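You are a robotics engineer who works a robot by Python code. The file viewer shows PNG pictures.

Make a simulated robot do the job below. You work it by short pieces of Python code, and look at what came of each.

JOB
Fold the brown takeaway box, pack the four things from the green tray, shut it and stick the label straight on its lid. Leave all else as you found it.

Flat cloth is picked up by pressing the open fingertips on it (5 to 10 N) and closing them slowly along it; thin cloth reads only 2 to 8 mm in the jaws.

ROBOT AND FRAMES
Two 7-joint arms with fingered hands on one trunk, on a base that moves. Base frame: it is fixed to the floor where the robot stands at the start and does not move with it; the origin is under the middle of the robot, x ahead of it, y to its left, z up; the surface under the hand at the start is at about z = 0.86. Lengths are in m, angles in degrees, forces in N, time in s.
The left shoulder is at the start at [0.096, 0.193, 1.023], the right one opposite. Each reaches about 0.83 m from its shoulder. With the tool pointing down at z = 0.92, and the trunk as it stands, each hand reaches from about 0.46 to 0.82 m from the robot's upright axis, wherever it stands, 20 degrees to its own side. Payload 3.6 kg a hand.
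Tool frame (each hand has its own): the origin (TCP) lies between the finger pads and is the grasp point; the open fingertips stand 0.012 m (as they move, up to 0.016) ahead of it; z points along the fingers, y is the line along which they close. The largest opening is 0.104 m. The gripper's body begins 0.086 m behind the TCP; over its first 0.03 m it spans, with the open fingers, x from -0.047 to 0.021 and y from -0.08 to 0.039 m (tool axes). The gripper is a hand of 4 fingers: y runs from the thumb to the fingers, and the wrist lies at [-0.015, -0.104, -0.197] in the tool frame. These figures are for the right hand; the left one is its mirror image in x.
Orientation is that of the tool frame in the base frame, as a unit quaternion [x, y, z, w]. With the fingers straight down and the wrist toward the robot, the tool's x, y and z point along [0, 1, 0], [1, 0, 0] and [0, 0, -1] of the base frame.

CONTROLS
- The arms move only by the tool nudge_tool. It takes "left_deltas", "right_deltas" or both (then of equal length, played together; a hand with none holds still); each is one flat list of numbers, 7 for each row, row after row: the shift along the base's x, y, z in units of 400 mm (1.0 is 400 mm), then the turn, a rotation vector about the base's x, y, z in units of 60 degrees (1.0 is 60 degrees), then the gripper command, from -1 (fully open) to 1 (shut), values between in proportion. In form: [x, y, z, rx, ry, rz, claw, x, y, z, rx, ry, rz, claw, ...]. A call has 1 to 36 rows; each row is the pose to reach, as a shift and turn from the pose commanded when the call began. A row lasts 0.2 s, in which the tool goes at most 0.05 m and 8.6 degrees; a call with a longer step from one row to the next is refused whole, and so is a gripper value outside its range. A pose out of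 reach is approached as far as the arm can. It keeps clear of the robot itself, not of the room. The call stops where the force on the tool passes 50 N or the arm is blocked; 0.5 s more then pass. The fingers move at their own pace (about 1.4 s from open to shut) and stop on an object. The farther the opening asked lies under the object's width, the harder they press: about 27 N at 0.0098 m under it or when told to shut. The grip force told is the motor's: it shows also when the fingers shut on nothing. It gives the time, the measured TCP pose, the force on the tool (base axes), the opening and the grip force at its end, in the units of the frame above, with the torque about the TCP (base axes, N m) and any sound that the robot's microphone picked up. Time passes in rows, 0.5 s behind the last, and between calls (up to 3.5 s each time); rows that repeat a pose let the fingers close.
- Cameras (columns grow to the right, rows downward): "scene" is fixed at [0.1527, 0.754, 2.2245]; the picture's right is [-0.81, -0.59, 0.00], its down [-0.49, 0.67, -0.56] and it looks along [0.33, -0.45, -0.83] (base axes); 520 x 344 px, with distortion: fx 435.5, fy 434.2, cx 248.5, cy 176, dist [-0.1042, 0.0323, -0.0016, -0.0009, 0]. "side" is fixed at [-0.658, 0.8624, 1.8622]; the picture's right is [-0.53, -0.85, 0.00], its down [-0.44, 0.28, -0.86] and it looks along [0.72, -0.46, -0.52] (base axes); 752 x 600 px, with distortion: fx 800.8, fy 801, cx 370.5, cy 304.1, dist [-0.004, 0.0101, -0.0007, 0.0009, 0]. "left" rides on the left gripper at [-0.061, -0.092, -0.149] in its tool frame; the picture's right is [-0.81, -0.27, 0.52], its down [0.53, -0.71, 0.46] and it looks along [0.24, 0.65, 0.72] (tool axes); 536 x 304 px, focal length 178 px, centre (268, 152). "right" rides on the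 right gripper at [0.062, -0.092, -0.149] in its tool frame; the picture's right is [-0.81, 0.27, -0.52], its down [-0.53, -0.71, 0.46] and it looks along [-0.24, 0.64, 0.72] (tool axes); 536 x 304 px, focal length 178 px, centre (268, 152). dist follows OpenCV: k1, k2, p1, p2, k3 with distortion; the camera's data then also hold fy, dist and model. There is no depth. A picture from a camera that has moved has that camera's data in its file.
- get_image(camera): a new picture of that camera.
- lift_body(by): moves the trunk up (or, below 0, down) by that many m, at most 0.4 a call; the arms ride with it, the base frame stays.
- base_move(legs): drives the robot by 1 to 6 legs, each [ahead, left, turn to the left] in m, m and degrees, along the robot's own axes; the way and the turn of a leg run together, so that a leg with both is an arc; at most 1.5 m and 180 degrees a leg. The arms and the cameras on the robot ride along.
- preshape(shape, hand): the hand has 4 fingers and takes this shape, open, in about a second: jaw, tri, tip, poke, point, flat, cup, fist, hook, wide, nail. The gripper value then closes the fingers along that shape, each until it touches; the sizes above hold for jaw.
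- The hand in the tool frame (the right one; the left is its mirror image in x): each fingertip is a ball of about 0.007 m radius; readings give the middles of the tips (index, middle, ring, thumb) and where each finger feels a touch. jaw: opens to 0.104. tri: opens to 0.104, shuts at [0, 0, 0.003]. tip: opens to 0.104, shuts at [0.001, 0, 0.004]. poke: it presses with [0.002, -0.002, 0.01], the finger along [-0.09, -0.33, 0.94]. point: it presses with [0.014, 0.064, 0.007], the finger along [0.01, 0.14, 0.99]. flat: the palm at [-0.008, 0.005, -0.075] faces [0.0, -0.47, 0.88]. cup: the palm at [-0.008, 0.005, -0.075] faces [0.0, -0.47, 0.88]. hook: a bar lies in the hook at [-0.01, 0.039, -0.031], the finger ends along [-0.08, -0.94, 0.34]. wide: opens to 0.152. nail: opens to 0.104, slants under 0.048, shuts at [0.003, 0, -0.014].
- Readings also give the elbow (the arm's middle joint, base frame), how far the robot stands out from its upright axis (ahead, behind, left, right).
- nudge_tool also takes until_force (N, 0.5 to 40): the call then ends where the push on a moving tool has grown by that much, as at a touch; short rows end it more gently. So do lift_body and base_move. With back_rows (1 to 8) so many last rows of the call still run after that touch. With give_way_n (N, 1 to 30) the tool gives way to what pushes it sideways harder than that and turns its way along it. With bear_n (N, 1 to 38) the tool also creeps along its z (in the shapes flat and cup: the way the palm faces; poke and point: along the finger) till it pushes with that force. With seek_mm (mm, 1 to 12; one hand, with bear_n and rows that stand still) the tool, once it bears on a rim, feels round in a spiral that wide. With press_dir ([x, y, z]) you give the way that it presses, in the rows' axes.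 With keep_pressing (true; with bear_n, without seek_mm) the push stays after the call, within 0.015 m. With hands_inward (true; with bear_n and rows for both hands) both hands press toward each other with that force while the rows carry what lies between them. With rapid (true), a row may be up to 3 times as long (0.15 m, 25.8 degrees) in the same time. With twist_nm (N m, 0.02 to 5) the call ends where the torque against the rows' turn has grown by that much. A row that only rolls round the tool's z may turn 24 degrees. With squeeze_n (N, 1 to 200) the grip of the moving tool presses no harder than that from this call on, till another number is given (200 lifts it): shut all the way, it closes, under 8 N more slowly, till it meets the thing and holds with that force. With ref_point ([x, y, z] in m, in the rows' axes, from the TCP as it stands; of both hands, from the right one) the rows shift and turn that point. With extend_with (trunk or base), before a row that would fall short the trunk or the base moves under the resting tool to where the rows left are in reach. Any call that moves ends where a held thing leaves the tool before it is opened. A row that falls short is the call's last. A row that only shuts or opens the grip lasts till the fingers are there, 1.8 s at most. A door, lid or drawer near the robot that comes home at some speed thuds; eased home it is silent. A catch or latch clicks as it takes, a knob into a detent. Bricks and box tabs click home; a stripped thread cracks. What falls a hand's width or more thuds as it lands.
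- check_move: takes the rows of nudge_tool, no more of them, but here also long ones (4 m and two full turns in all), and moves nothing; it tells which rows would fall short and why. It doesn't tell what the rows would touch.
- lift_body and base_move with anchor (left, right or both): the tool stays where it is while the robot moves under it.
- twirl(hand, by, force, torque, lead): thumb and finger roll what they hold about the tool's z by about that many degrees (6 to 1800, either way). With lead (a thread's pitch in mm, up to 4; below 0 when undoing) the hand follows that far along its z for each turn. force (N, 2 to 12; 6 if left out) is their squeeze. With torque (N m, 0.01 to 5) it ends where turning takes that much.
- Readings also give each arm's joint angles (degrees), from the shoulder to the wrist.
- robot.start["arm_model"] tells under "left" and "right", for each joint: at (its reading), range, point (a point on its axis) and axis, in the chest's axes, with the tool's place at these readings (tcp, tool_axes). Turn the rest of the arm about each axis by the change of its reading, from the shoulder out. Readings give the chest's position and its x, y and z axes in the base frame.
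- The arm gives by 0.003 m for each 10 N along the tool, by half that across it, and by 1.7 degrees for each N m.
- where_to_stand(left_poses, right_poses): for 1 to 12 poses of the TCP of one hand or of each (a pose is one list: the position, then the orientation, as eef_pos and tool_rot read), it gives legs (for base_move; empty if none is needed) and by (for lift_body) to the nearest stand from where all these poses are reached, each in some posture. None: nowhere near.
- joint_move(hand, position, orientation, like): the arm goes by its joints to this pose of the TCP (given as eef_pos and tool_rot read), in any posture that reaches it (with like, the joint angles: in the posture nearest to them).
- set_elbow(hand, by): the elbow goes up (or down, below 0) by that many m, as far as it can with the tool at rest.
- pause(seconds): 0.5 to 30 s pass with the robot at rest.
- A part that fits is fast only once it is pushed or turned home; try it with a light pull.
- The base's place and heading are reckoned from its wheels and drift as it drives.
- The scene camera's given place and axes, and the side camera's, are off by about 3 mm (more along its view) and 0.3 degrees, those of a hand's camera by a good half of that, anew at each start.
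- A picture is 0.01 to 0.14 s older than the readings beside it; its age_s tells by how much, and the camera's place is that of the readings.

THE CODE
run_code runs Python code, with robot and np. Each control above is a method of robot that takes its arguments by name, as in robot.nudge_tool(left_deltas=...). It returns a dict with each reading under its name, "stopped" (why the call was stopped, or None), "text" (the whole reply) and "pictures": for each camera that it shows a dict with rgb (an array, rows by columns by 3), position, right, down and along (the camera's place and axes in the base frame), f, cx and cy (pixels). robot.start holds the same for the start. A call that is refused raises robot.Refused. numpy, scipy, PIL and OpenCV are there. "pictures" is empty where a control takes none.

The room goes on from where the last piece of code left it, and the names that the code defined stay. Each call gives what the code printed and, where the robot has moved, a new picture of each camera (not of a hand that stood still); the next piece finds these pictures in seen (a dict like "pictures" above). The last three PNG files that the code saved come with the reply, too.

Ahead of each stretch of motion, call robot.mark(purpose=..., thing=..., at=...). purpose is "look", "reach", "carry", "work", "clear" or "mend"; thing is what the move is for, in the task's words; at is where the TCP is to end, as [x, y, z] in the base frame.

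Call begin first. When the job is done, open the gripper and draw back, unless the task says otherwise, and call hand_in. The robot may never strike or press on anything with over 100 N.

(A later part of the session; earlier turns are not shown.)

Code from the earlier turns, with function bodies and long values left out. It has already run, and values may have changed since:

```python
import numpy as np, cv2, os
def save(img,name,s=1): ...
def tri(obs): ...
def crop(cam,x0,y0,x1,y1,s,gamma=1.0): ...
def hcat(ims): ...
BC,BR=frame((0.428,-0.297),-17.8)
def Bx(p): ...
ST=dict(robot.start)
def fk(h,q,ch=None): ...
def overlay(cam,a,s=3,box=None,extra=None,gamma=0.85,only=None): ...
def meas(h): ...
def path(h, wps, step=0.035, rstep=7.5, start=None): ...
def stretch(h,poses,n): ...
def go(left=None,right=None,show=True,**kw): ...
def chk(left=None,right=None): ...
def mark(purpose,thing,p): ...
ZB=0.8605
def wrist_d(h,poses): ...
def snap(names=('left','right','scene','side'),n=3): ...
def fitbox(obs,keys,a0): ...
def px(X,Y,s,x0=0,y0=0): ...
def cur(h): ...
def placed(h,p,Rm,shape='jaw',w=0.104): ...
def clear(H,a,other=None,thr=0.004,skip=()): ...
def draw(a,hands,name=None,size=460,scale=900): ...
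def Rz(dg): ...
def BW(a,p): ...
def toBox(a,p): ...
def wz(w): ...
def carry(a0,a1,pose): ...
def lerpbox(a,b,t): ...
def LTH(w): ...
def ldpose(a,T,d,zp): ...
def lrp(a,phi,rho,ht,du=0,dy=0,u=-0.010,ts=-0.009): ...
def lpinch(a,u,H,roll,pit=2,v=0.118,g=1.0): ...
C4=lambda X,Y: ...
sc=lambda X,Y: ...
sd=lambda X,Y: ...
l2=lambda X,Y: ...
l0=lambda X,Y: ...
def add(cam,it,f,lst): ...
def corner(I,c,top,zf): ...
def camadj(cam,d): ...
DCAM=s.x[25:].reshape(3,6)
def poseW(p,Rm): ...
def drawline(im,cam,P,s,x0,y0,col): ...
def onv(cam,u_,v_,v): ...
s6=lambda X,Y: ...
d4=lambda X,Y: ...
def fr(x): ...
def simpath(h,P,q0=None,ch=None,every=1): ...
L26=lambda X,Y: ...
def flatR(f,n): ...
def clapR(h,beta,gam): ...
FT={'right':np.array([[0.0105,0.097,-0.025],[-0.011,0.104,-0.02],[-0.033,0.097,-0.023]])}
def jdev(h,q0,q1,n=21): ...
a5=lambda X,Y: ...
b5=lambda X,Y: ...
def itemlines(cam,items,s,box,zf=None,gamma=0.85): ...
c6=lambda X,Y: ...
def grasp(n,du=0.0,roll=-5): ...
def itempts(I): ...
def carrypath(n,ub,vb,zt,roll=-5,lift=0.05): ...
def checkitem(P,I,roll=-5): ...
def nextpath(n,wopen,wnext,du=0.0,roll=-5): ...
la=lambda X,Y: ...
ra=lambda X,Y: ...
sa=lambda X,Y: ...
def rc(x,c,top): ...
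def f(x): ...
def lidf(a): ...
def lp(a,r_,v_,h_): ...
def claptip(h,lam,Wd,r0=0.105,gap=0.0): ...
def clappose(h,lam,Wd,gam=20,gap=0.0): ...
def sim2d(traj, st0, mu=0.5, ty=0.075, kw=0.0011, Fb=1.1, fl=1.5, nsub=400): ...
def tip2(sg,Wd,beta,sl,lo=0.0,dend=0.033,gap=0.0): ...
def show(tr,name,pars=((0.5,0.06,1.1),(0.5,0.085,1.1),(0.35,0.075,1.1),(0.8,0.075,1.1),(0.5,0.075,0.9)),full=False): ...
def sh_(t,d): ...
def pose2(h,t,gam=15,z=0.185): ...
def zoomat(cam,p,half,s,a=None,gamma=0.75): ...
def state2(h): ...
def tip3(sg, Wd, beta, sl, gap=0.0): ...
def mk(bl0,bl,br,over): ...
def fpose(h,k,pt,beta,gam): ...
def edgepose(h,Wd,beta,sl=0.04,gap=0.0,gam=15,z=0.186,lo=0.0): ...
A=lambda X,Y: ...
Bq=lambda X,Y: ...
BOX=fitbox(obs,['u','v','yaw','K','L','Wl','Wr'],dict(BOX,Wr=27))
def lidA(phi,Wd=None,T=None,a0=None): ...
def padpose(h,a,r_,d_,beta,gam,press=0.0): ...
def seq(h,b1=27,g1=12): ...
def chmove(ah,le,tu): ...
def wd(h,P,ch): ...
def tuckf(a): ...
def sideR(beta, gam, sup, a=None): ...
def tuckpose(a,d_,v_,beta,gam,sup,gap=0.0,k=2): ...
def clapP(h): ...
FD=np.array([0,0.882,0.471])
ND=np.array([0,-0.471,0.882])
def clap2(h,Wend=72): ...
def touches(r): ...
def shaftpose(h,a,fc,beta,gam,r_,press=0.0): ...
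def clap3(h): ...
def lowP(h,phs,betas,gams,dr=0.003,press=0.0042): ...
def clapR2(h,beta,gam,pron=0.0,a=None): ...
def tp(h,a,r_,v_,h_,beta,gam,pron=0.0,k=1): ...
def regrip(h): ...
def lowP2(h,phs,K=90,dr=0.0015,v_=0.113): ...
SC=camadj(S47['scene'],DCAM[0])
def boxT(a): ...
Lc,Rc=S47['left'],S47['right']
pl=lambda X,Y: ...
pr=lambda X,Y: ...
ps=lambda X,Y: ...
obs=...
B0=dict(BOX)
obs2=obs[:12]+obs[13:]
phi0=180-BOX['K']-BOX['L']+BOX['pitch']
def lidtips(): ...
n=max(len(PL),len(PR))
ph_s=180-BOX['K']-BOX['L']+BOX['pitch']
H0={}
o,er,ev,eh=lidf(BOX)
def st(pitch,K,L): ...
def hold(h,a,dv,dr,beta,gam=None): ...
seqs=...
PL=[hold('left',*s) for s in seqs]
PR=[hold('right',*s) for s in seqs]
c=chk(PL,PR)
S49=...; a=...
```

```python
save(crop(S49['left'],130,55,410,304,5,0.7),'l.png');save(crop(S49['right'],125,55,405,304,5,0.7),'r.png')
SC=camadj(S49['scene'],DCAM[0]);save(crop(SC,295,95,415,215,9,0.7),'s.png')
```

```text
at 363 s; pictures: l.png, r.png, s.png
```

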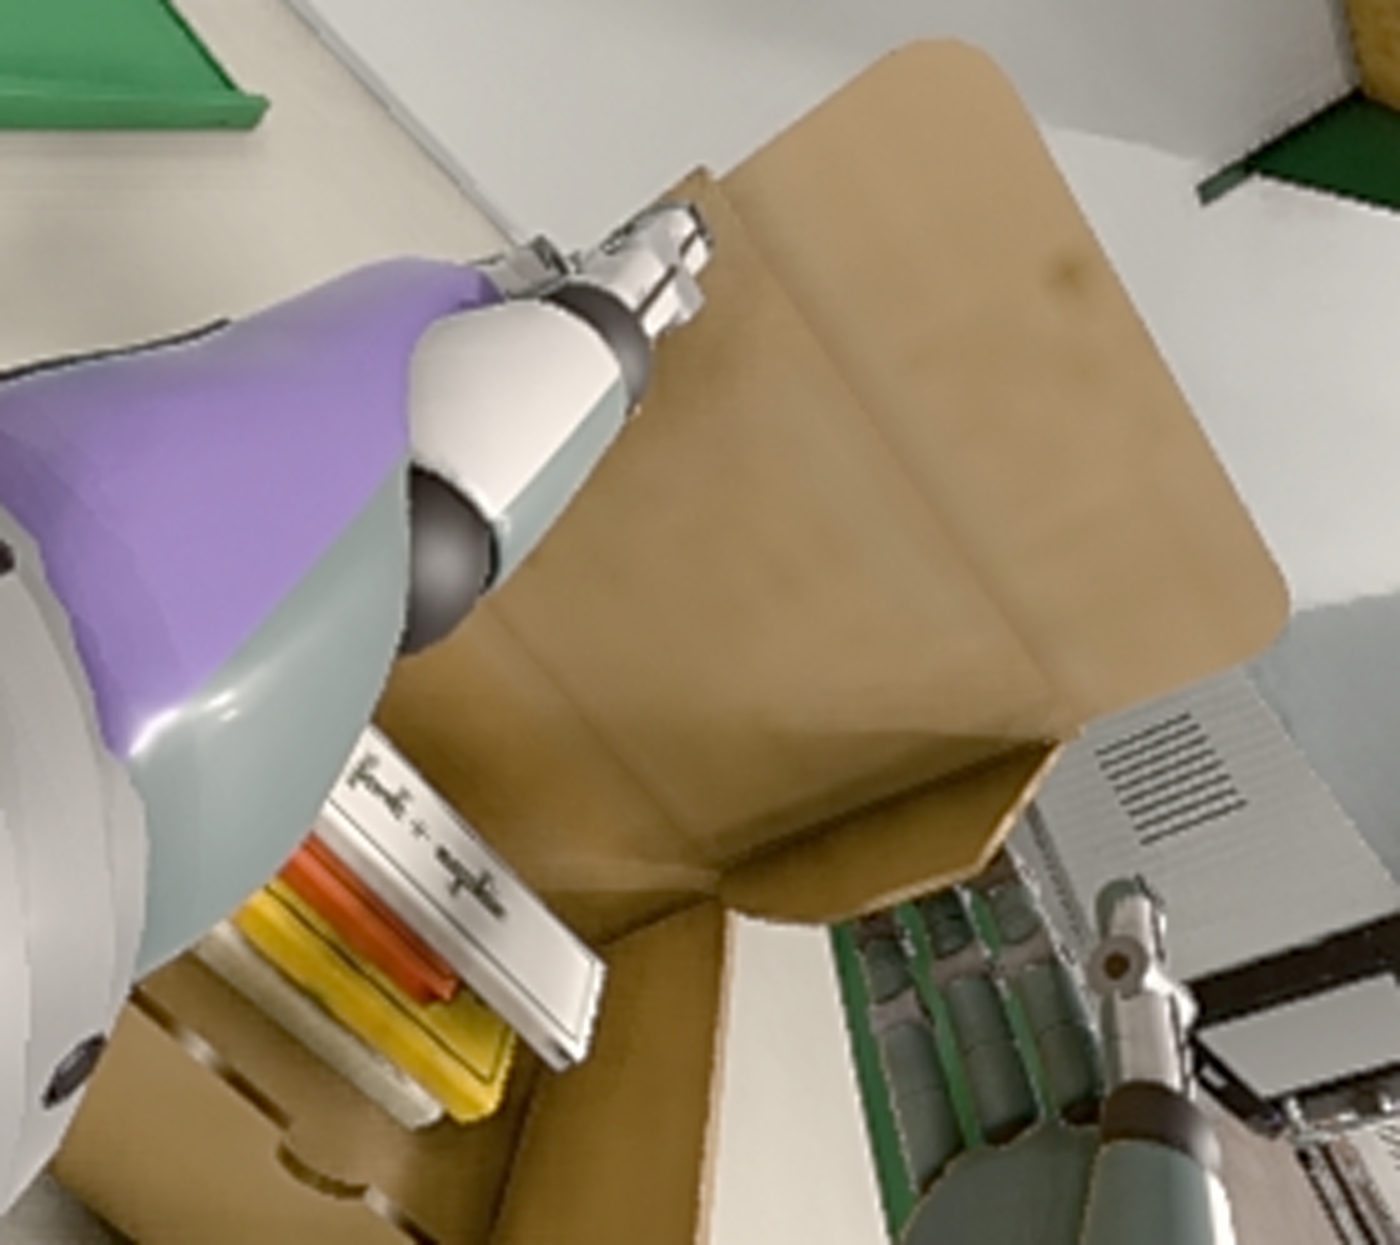

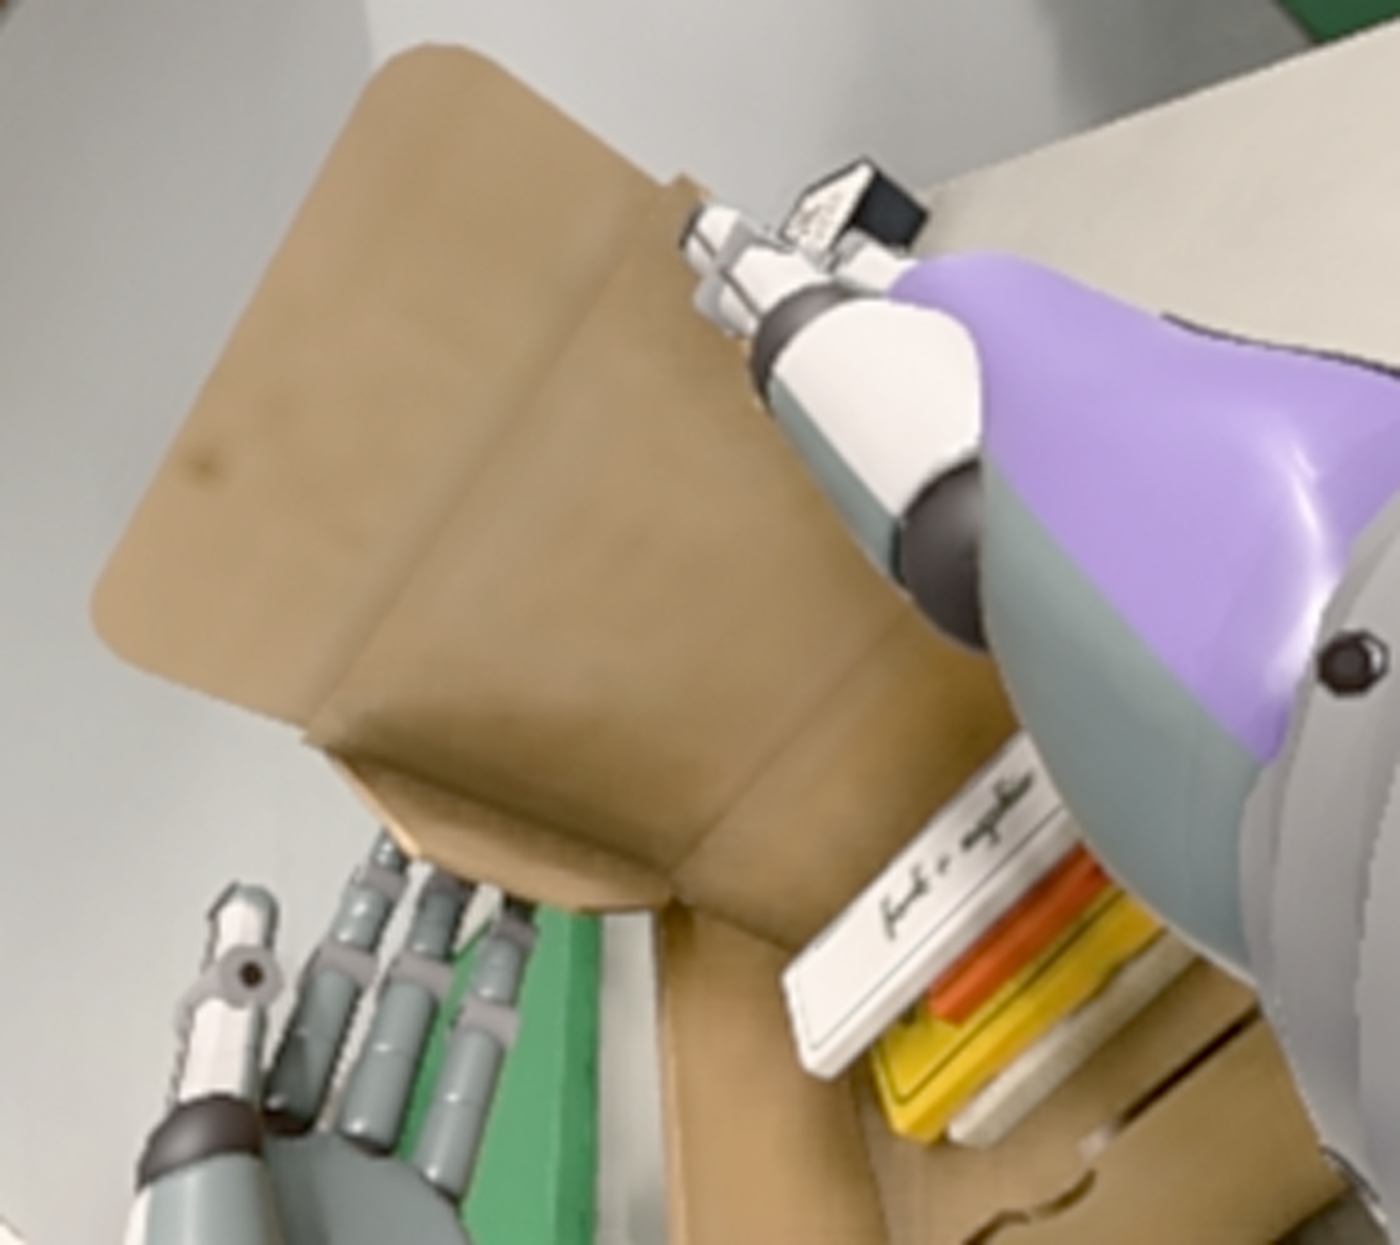

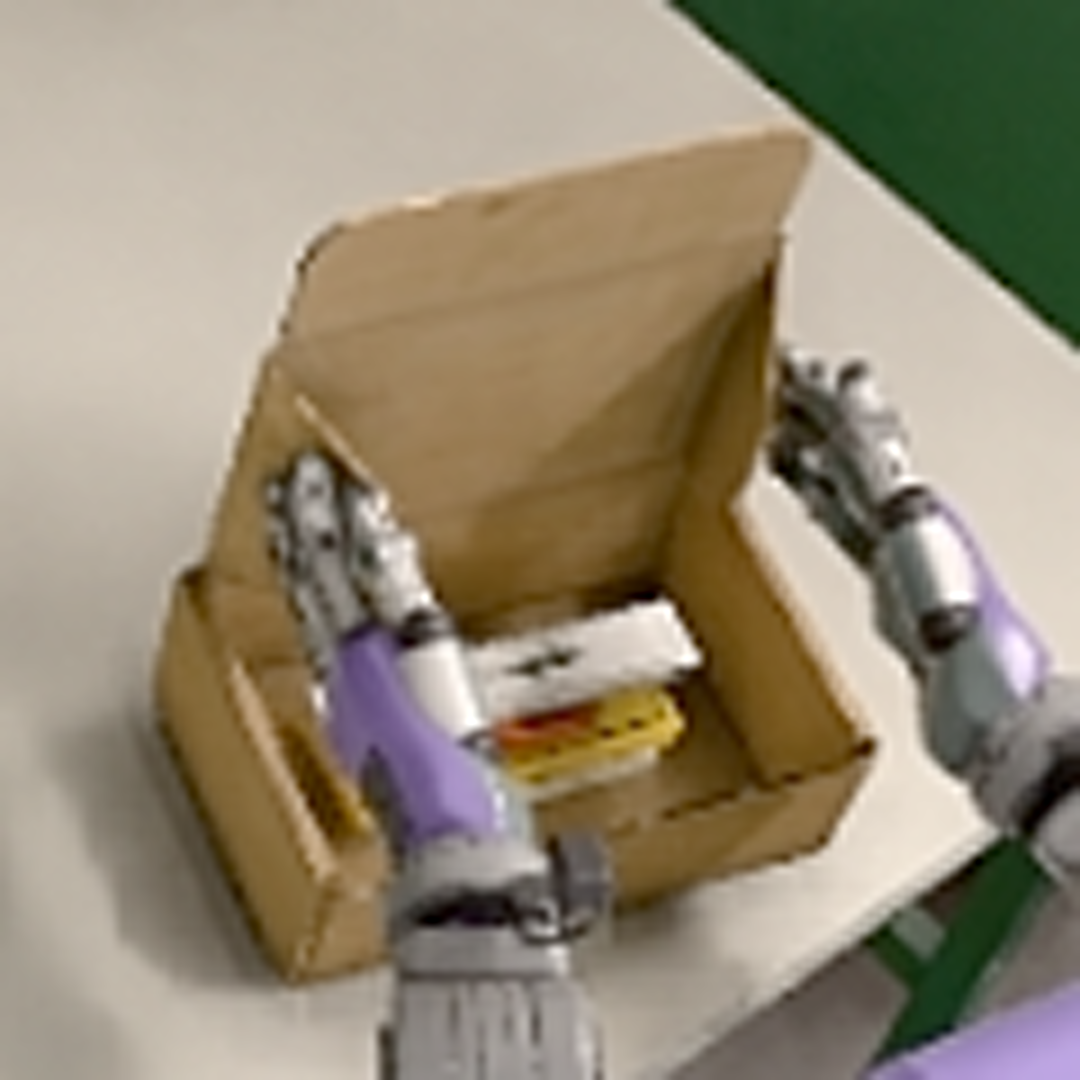

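```python
Lc,Rc=S49['left'],S49['right']
pl=lambda X,Y:px(X,Y,5,130,55);pr=lambda X,Y:px(X,Y,5,125,55);ps=lambda X,Y:px(X,Y,9,295,95)
obs=[(Lc,'L',(0.308,0.11),pl(703,168)),(Lc,'L',(0.308,-0.11),pl(1082,733)),(Rc,'L',(0.308,0.11),pr(302,740)),(Rc,'L',(0.308,-0.11),pr(683,175)),
(Lc,'L',(0.158,-0.11),pl(710,872)),(Rc,'L',(0.158,0.11),pr(672,882)),(Lc,'Wr',(0.277,-0.181),pl(980,868)),(Lc,'Wr',(0.224,-0.181),pl(830,920)),(Rc,'Wl',(0.277,0.181),pr(415,860)),(Rc,'Wl',(0.224,0.181),pr(560,908)),
(Lc,'F',(-0.148,0),pl(312,1185)),(Rc,'F',(-0.148,0),pr(1072,1203)),
(SC,'floor',(-0.078,0.121),ps(293,985)),(SC,'floor',(0.078,0.121),ps(153,700)),(SC,'floor',(-0.078,-0.121),ps(825,848)),(SC,'F',(-0.158,-0.118),ps(875,752)),(SC,'L',(0.308,0.11),ps(268,352)),(SC,'L',(0.308,-0.11),ps(782,235))]
a=fitbox(obs,['u','v','yaw','K','L','Wl','Wr','F'],dict(BOX,pitch=0,L=5,Wl=115,Wr=115))
print('shift in box frame',toBox(BOX,[a['u'],a['v'],ZB]))
BOX.update(a);phi0=180-BOX['K']-BOX['L'];print(phi0)
touches(ST);lidtips()
print('front corners',BW(BOX,(-0.0765,0.122,0)),BW(BOX,(-0.0765,-0.122,0)))
for h in ('left','right'):
    _,_,pts=fk(h,ST[h+'_joint angles']);print(h,'shoulder box',toBox(BOX,Bx(pts[1])).round(3))
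save(hcat([overlay(Lc,a,3,(120,40,420,304)),overlay(Rc,a,3,(120,40,420,304))]),'a1.png')
```

```text
{'u': -0.0772, 'v': 0.0601, 'yaw': -19.0298, 'K': 87.1876, 'L': 5.0534, 'Wl': 116.8185, 'Wr': 110.8658, 'F': 85.4027} res [-0.4 -0.6 -0.7 -1.2  1.8  0.1  1.   0.2  1.8  0.3  0.7  0.7  1.3 -0.7 -1.4  0.8 -0.4 -0.4  3.6  2.  -3.  -3.3  3.8 -0.3  0.4  0.9  0.4 -1.   0.2  0.2  0.7
  0.1 -0.2 -1.1  0.2 -1.3]
shift in box frame [-0.007  0.001  0.   ]
87.75898757826988
left 0 f 0.0747 n -0.0564 r,v,h [ 0.1145  0.0936 -0.0364] box [0.0396 0.0936 0.1944]
left 1 f 0.0852 n -0.0598 r,v,h [ 0.0912  0.0978 -0.0291] box [0.0478 0.0978 0.1714]
left deflection n [5.  1.4 2.6] x [ 0.9  0.5 -0.8]
right 0 f 0.0735 n -0.0573 r,v,h [ 0.1114 -0.0983 -0.0345] box [ 0.0417 -0.0983  0.1914]
right 1 f 0.0864 n -0.0607 r,v,h [ 0.089  -0.1027 -0.0245] box [ 0.0525 -0.1027  0.1694]
right deflection n [ 4.3  1.3 -1.5] x [-0.2 -1.   0.7]
left [[0.1134, 0.0993, -0.0399], [0.0906, 0.1034, -0.0311], [0.0703, 0.1016, -0.0438], [0.1488, 0.1015, -0.0808]]
right [[0.1116, -0.104, -0.0365], [0.0875, -0.1074, -0.0273], [0.0674, -0.1098, -0.0384], [0.1455, -0.1043, -0.0774]]
front corners [-0.1097  0.2004  0.8605] [-0.1893 -0.0302  0.8605]
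left shoulder box [-0.484  0.126  0.446]
right shoulder box [-0.438 -0.256  0.446]
at 363 s; pictures: a1.png
```

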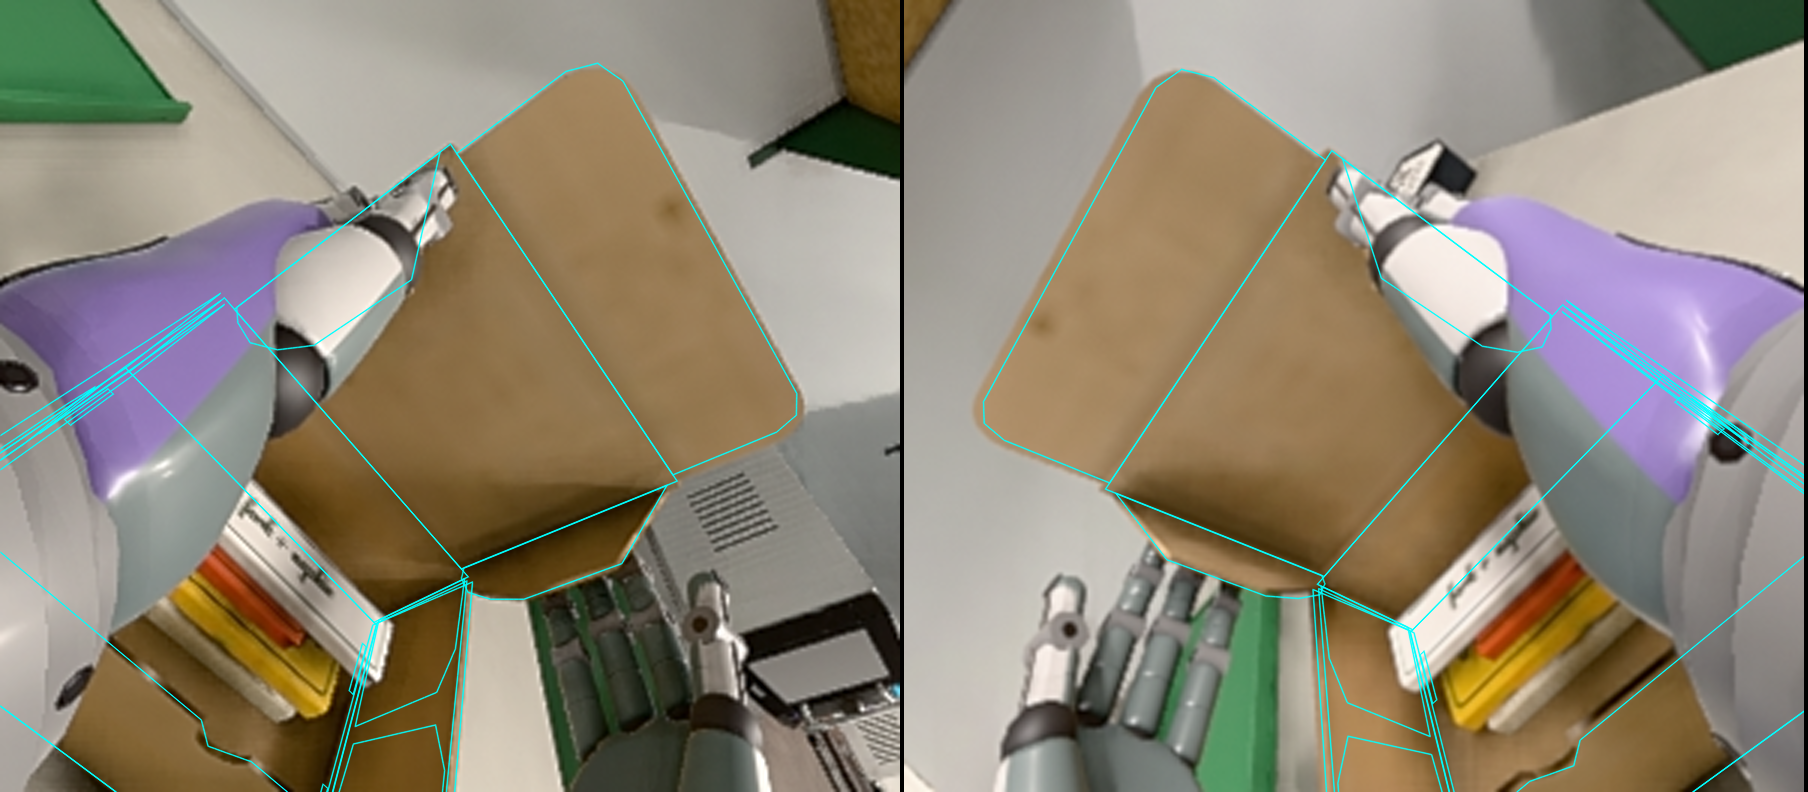

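```python
def bpose(h,k,pt,beta,gam,pron=0.0):
    Rm=clapR2(h,beta,gam,pron);return BW(BOX,pt)-Rm@FT[h][k],Rm,-1
hold_r=bpose('right',2,(0.029,-0.116,0.0965),25,12,6)
print([toBox(BOX,hold_r[0]+hold_r[1]@x).round(4) for x in FT['right']],toBox(BOX,hold_r[0]+hold_r[1]@np.array([0.04,0.0557,-0.0461])).round(4))
mid_r=bpose('right',2,(0.034,-0.1155,0.122),10,9,4)
PR=path('right',[mid_r,hold_r],step=0.012,rstep=4.5)
p,Rm=cur('left');ev=Rz(BOX['yaw'])[:,1];eu=Rz(BOX['yaw'])[:,0]
PL=[(p+ev*0.0075*min(1,(i+1)/5)+eu*0.003*min(1,(i+1)/5),Rm,-1) for i in range(len(PR))]
a=dict(BOX,Wr=99,K=86.5,L=2)
for q in PR[::2]+PR[-1:]: print([toBox(BOX,q[0]+q[1]@x).round(3).tolist() for x in FT['right']],clear(placed('right',q[0],q[1],'flat'),a,thr=0.004,skip=('Wr',)))
c=chk(PL,PR);simpath('right',PR,every=2)
if 'every row' in c['text']:
    mark('mend','takeaway box',PR[-1][0])
    r=go(left=PL,right=PR);touches(r)
    S50=snap();a=dict(BOX,Wr=99,Wl=100)
    save(overlay(S50['left'],a,4,(160,40,460,304)),'a1.png');save(overlay(camadj(S50['scene'],DCAM[0]),a,8,(295,88,420,215)),'s.png')
```

```text
[array([ 0.0343, -0.1086,  0.1406]), array([ 0.0405, -0.1077,  0.1169]), array([ 0.029 , -0.116 ,  0.0965])] [-0.0023 -0.1218  0.1777]
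[[0.04, -0.108, 0.186], [0.048, -0.108, 0.163], [0.037, -0.109, 0.141]] []
[[0.04, -0.111, 0.173], [0.047, -0.11, 0.15], [0.035, -0.113, 0.128]] []
[[0.039, -0.111, 0.16], [0.046, -0.111, 0.137], [0.033, -0.116, 0.116]] []
[[0.036, -0.11, 0.147], [0.043, -0.109, 0.124], [0.031, -0.116, 0.103]] []
[[0.034, -0.109, 0.141], [0.041, -0.108, 0.117], [0.029, -0.116, 0.097]] []
every row is in reach
left fingertips at the last pose, as now bent (base frame): [[0.469, -0.157, 1.052], [0.479, -0.16, 1.029], [0.469, -0.154, 1.008], [0.436, -0.129, 1.086]]
right fingertips at the last pose, as now bent (base frame): [[0.335, -0.32, 1.0], [0.341, -0.326, 0.976], [0.328, -0.329, 0.957], [0.298, -0.313, 1.038]]
0 [-0.122  0.033  1.041] [ -2.  13. -22. 120. -16. -23. 115.] err 0.0 elbow [-0.62 -0.09  1.  ]
2 [-0.134  0.024  1.029] [ -1.  22. -22. 120.   3. -21. 105.] err 0.0 elbow [-0.62 -0.14  1.01]
4 [-0.145  0.015  1.016] [  2.  32. -24. 119.  18. -18.  98.] err 0.0 elbow [-0.61 -0.19  1.03]
6 [-0.156  0.008  1.004] [  8.  44. -33. 115.  33. -10.  93.] err 0.0 elbow [-0.59 -0.25  1.07]
7 [-0.162  0.004  0.998] [ 15.  50. -41. 113.  39.  -5.  92.] err 0.0 elbow [-0.58 -0.27  1.1 ]
t 365.5 stopped: None
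  left B [-0.0905  0.1044  1.0463] y [ 0.97  0.24 -0.07] z [ 0.23 -0.97 -0.05] F_B [0.8 1.5 0.7] w 0.0961 gf 0.1 q [2.9, 20.5, -17.7, 115.9, 26.5, -17.8, 83.5]
  right B [-0.1616  0.0031  0.9967] y [ 0.91 -0.38 -0.14] z [ 0.36  0.92 -0.19] F_B [-1.3 -0.2  1.2] w 0.0962 gf 0.1 q [16.6, 52.3, -44.3, 113.2, 5.8, -4.2, 126.3]
  > left_touch: [-, [0.0111, 0.1038, -0.0141], -, -]
  > right_touch: [-, [-0.0081, 0.1062, -0.0138], -, -]
  > left joints allow a turn about the tool's z of: [360.0, -140.0]
  > right joints allow a turn about the tool's z of: [180.0, -360.0]
left 1 f 0.0849 n -0.0613 r,v,h [ 0.0875  0.1054 -0.0256] box [0.0515 0.1054 0.1679]
left deflection n [-0.1 -0.1 -1.7] x [ 0.1  0.1 -0.9]
right 1 f 0.0872 n -0.0622 r,v,h [ 0.0366 -0.1033 -0.037 ] box [ 0.0421 -0.1033  0.1165]
right deflection n [ 0.4  0.8 -0.2] x [0.6 1.  1.1]
at 366 s; pictures: scene, right, left, side, a1.png, s.png
```

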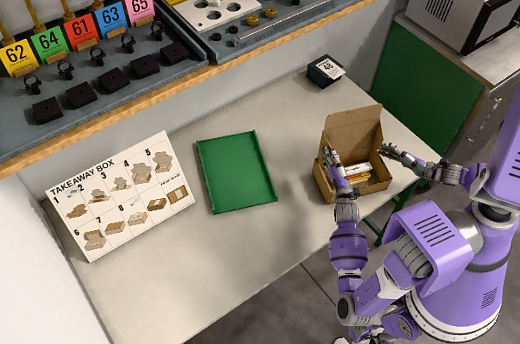

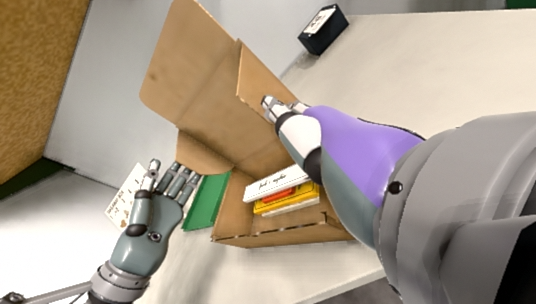

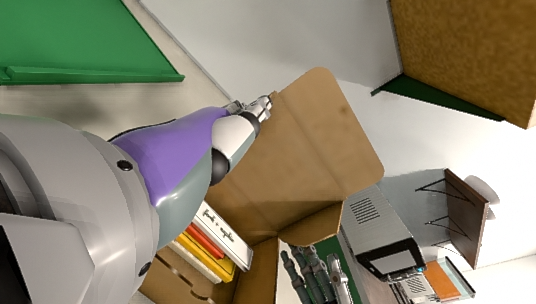

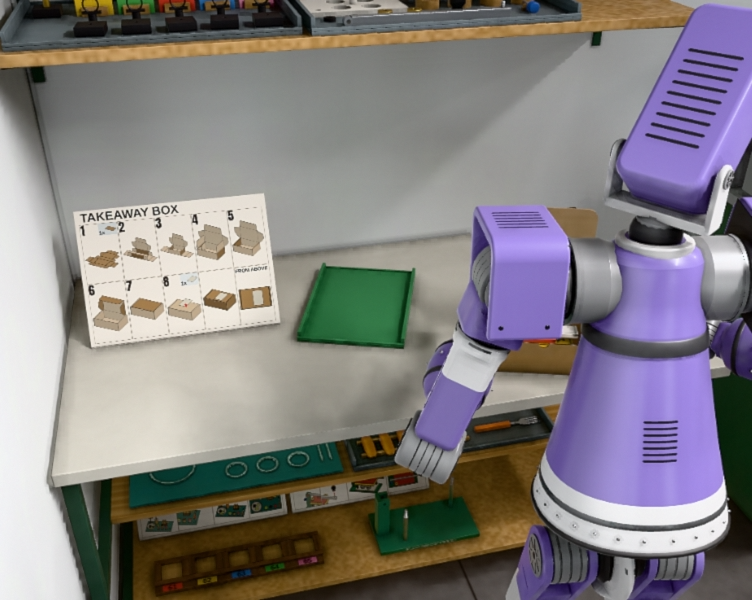

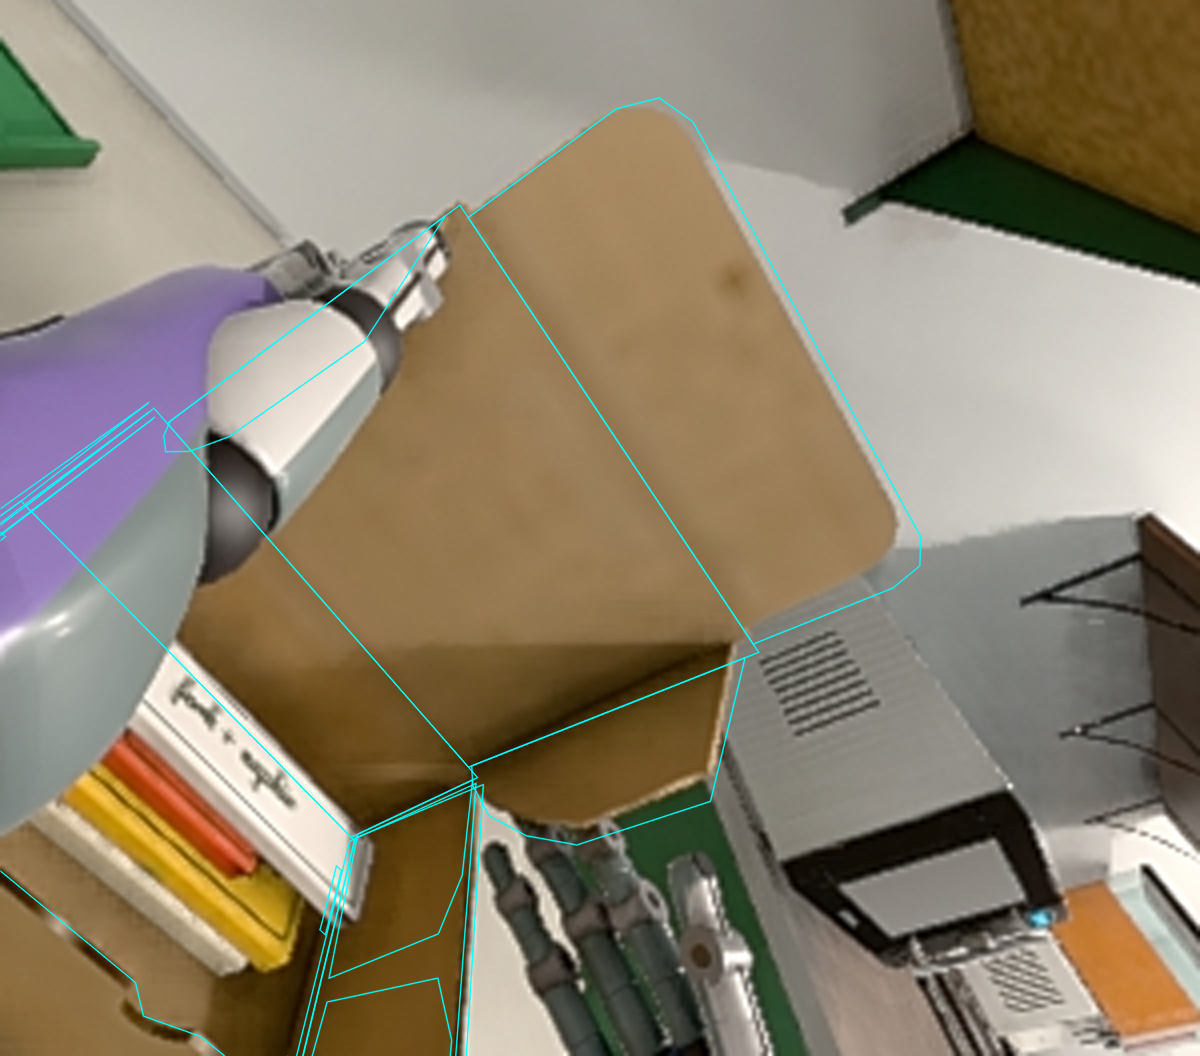

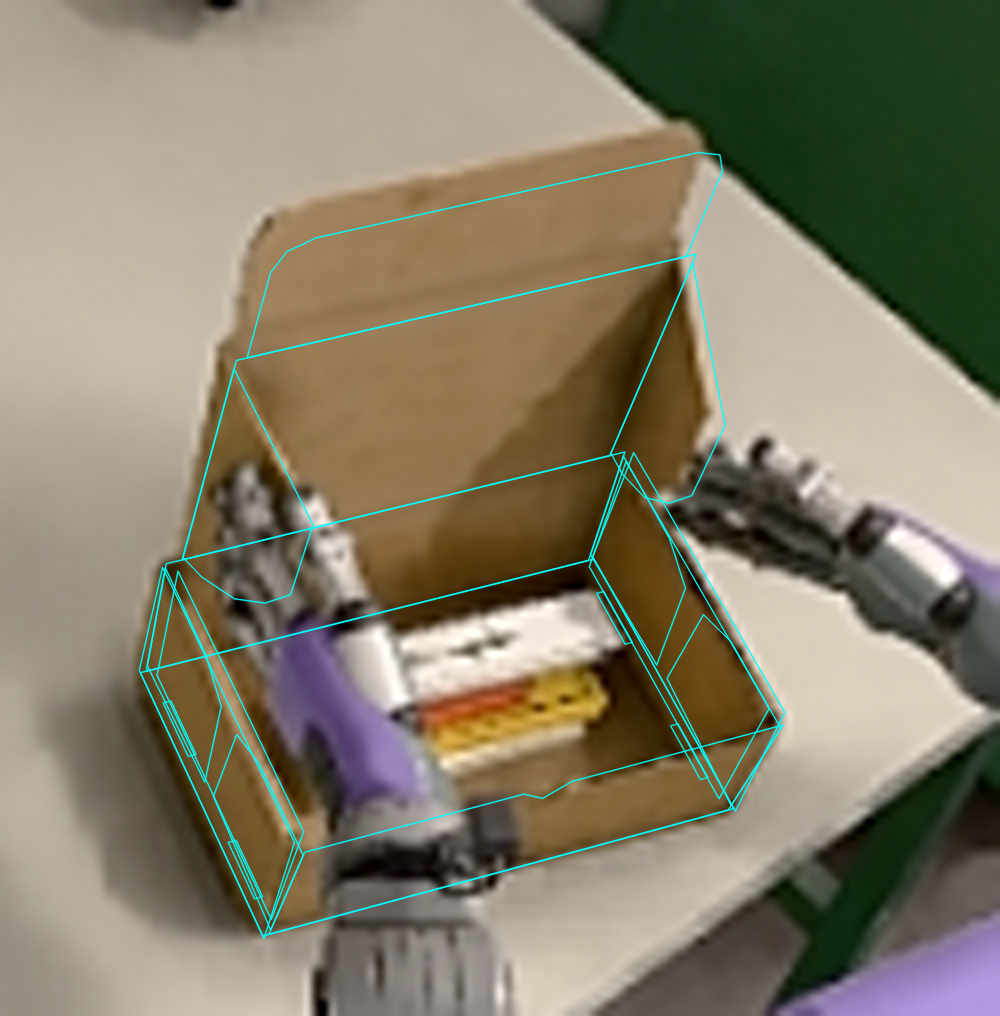

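```python
q=bpose('right',2,(0.034,-0.1162,0.0925),25,12,6)
mark('work','takeaway box',q[0])
r=go(right=[q,q,q,q],bear_n=12,press_dir=[0,0,-1],keep_pressing=True)
BOX.update(K=86.5,L=2.3,Wr=100,Wl=100);touches(r)
p,Rm=meas('right');print([toBox(BOX,p+Rm@np.array(x)).round(4) for x in ST['right_fingertips']])
S51=snap()
save(overlay(S51['left'],BOX,4,(160,40,460,304)),'a1.png');save(overlay(S51['right'],BOX,3,(100,0,420,304)),'r.png')
```

```text
t 366.8 stopped: None
  right B [-0.1559 -0.0003  0.9842] y [ 0.92 -0.38 -0.11] z [ 0.36  0.91 -0.19] F_B [-2.  -1.4  4.7] w 0.0962 gf 0.1 q [16.8, 50.7, -44.7, 109.7, 5.1, -1.7, 124.9]
  > left_mean force: [0.91, 1.0, -0.32]
  > left_touch: [-, [0.0099, 0.1045, -0.014], -, -]
  > right_mean force: [-2.67, -0.96, 4.04]
  > right_still pressing with: 12
  > right_touch: [-, [-0.0095, 0.1065, -0.0127], [-0.0332, 0.1002, -0.0212], -]
  > right joints allow a turn about the tool's z of: [190.0, -360.0]
left 1 f 0.0856 n -0.0616 r,v,h [ 0.0867  0.1056 -0.0312] box [0.0521 0.1056 0.1687]
left deflection n [ 0.3 -0.1 -0.1] x [-0.3  0.1 -1. ]
right 1 f 0.0880 n -0.0614 r,v,h [ 0.0228 -0.1038 -0.0328] box [ 0.0492 -0.1038  0.1048]
right 2 f 0.0784 n -0.0659 r,v,h [ 0.0018 -0.1162 -0.0419] box [ 0.0396 -0.1162  0.0841]
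right deflection n [ 0.4 -0.2 -0.3] x [ 0.6 -0.5  5.6]
[array([ 0.041 , -0.1109,  0.1293]), array([ 0.0479, -0.1108,  0.1048]), array([ 0.0379, -0.118 ,  0.0901]), array([ 0.0036, -0.1241,  0.1653])]
at 367 s; pictures: scene, right, left, side, a1.png, r.png
```

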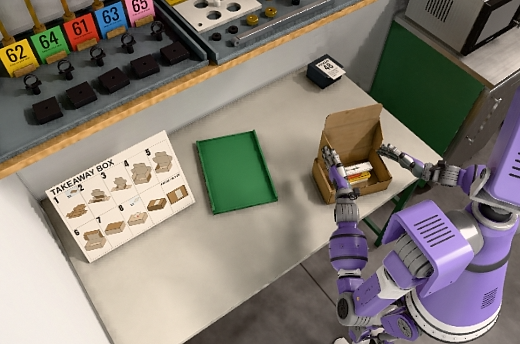

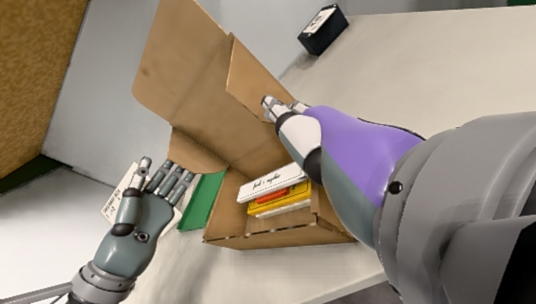

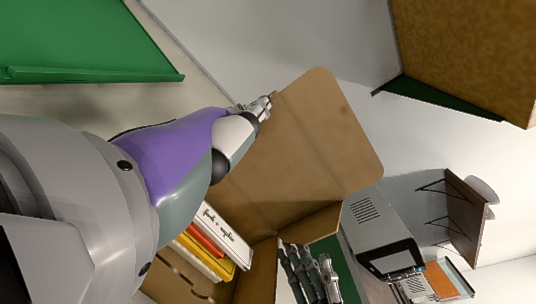

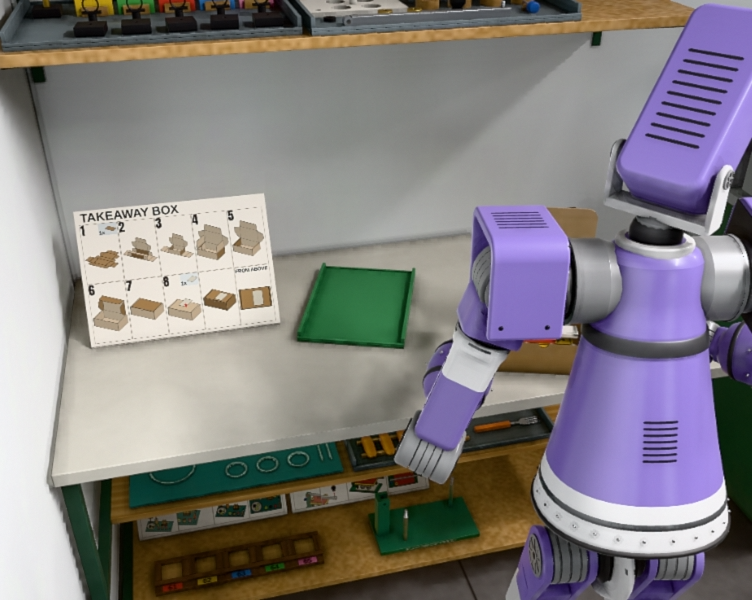

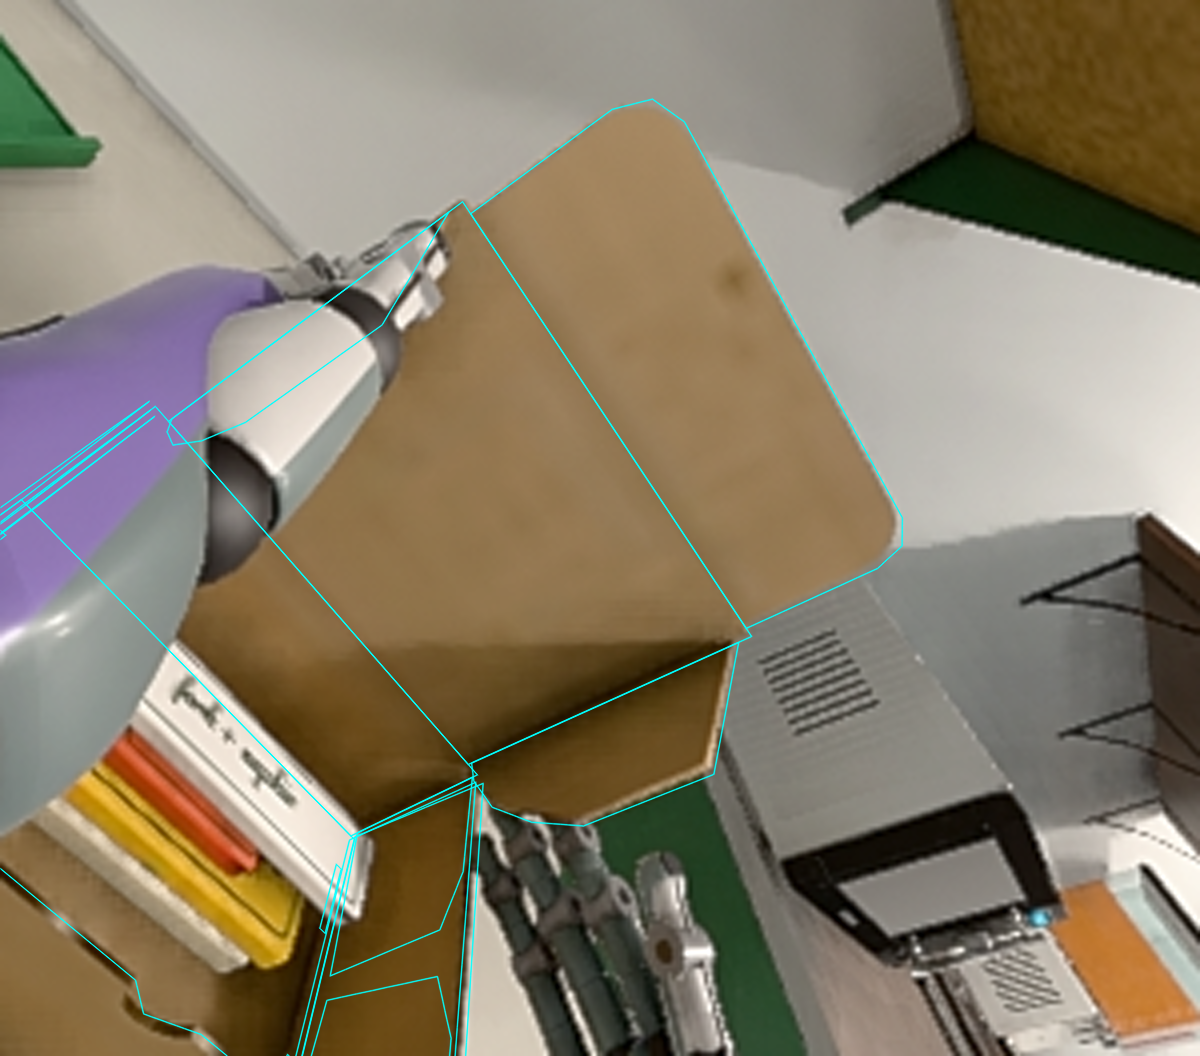

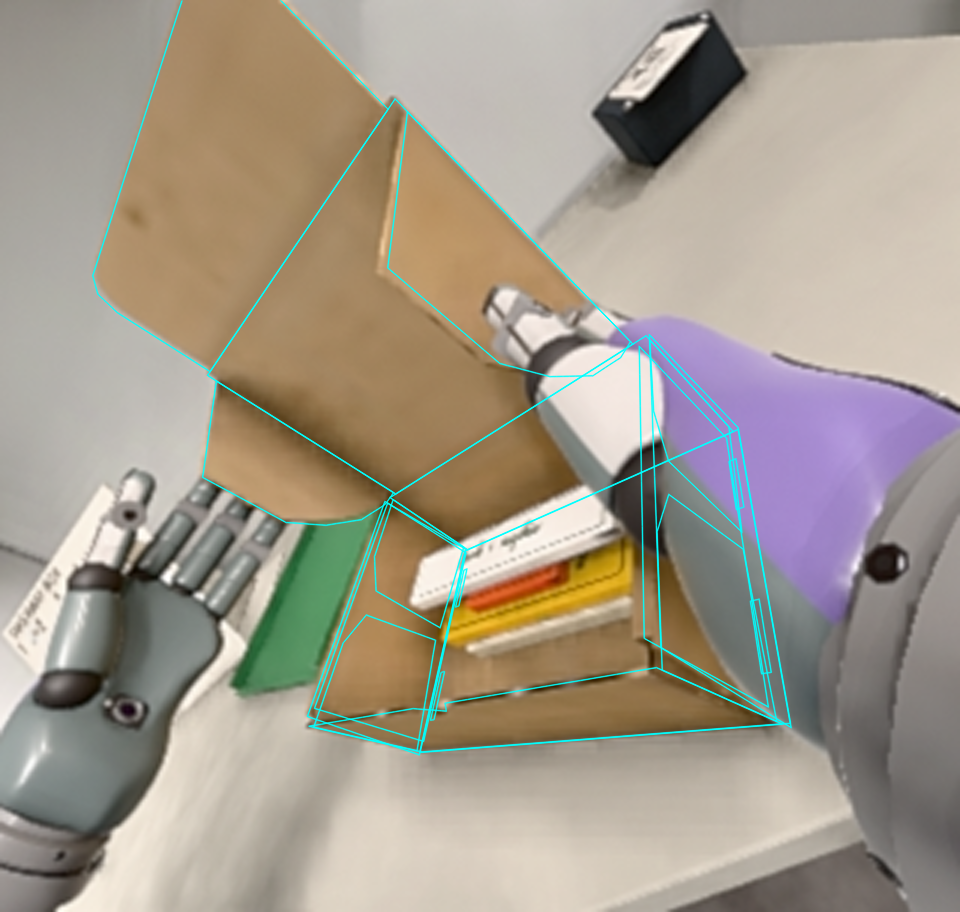

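```python
def hp(a,pt,r_,v_,h_,beta,gam,pron=0.0):
    Rm=clapR2('left',beta,gam,pron,a);return lp(a,r_,v_,h_)-Rm@pt,Rm,-1
HI=np.array([-0.0105,0,0])+FD*0.019+ND*(-0.025)
pre=hp(BOX,HI,0.182,0.135,0.018,-12,-22)
w1=tp('left',BOX,0.095,0.16,-0.018,-8,2)
PL=path('left',[w1,pre],step=0.025,rstep=7)
a=dict(BOX,Wl=57)
for i,q in enumerate(PL): print(i,toBox(BOX,q[0]+q[1]@FT['left'][1]).round(3),clear(placed('left',q[0],q[1],'flat'),a,thr=0.004))
c=chk(PL);print(wrist_d('left',PL));simpath('left',PL,every=2)
draw(a,[placed('left',pre[0],pre[1],'flat'),placed('right',*meas('right'),'flat')],'c.png',size=600,scale=900)
```

```text
0 [0.058 0.136 0.173] ['idx-Wl -6', 'mid-Wl -9', 'ring-Wl -7']
1 [0.065 0.16  0.177] ['idx-Wl -1', 'mid-Wl -2', 'ring-Wl -2']
2 [0.086 0.166 0.195] ['mid-Wl 1', 'ring-Wl 2']
3 [0.106 0.172 0.213] ['mid-Wl 3']
4 [0.125 0.178 0.232] []
5 [0.143 0.184 0.25 ] []
6 [0.161 0.19  0.268] []
every row is in reach
left fingertips at the last pose, as now bent (base frame): [[0.599, -0.153, 1.146], [0.615, -0.162, 1.128], [0.615, -0.161, 1.105], [0.55, -0.131, 1.155]]
[0.378 0.386 0.404 0.423 0.444 0.465 0.488]
0 [-0.074  0.123  1.049] [  4.  23. -17. 114.  29. -15.  83.] err 0.0 elbow [-0.47  0.45  1.01]
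2 [-0.037  0.138  1.062] [  9.  24. -17. 107.  31.  -7.  81.] err 0.0 elbow [-0.44  0.45  1.02]
4 [0.006 0.135 1.084] [ 18.  24. -22.  97.  32.   5.  79.] err 0.0 elbow [-0.4   0.44  1.03]
6 [0.048 0.131 1.107] [ 28.  24. -28.  83.  31.  19.  79.] err 0.0 elbow [-0.35  0.42  1.04]
at 367 s; pictures: scene, side, c.png
```

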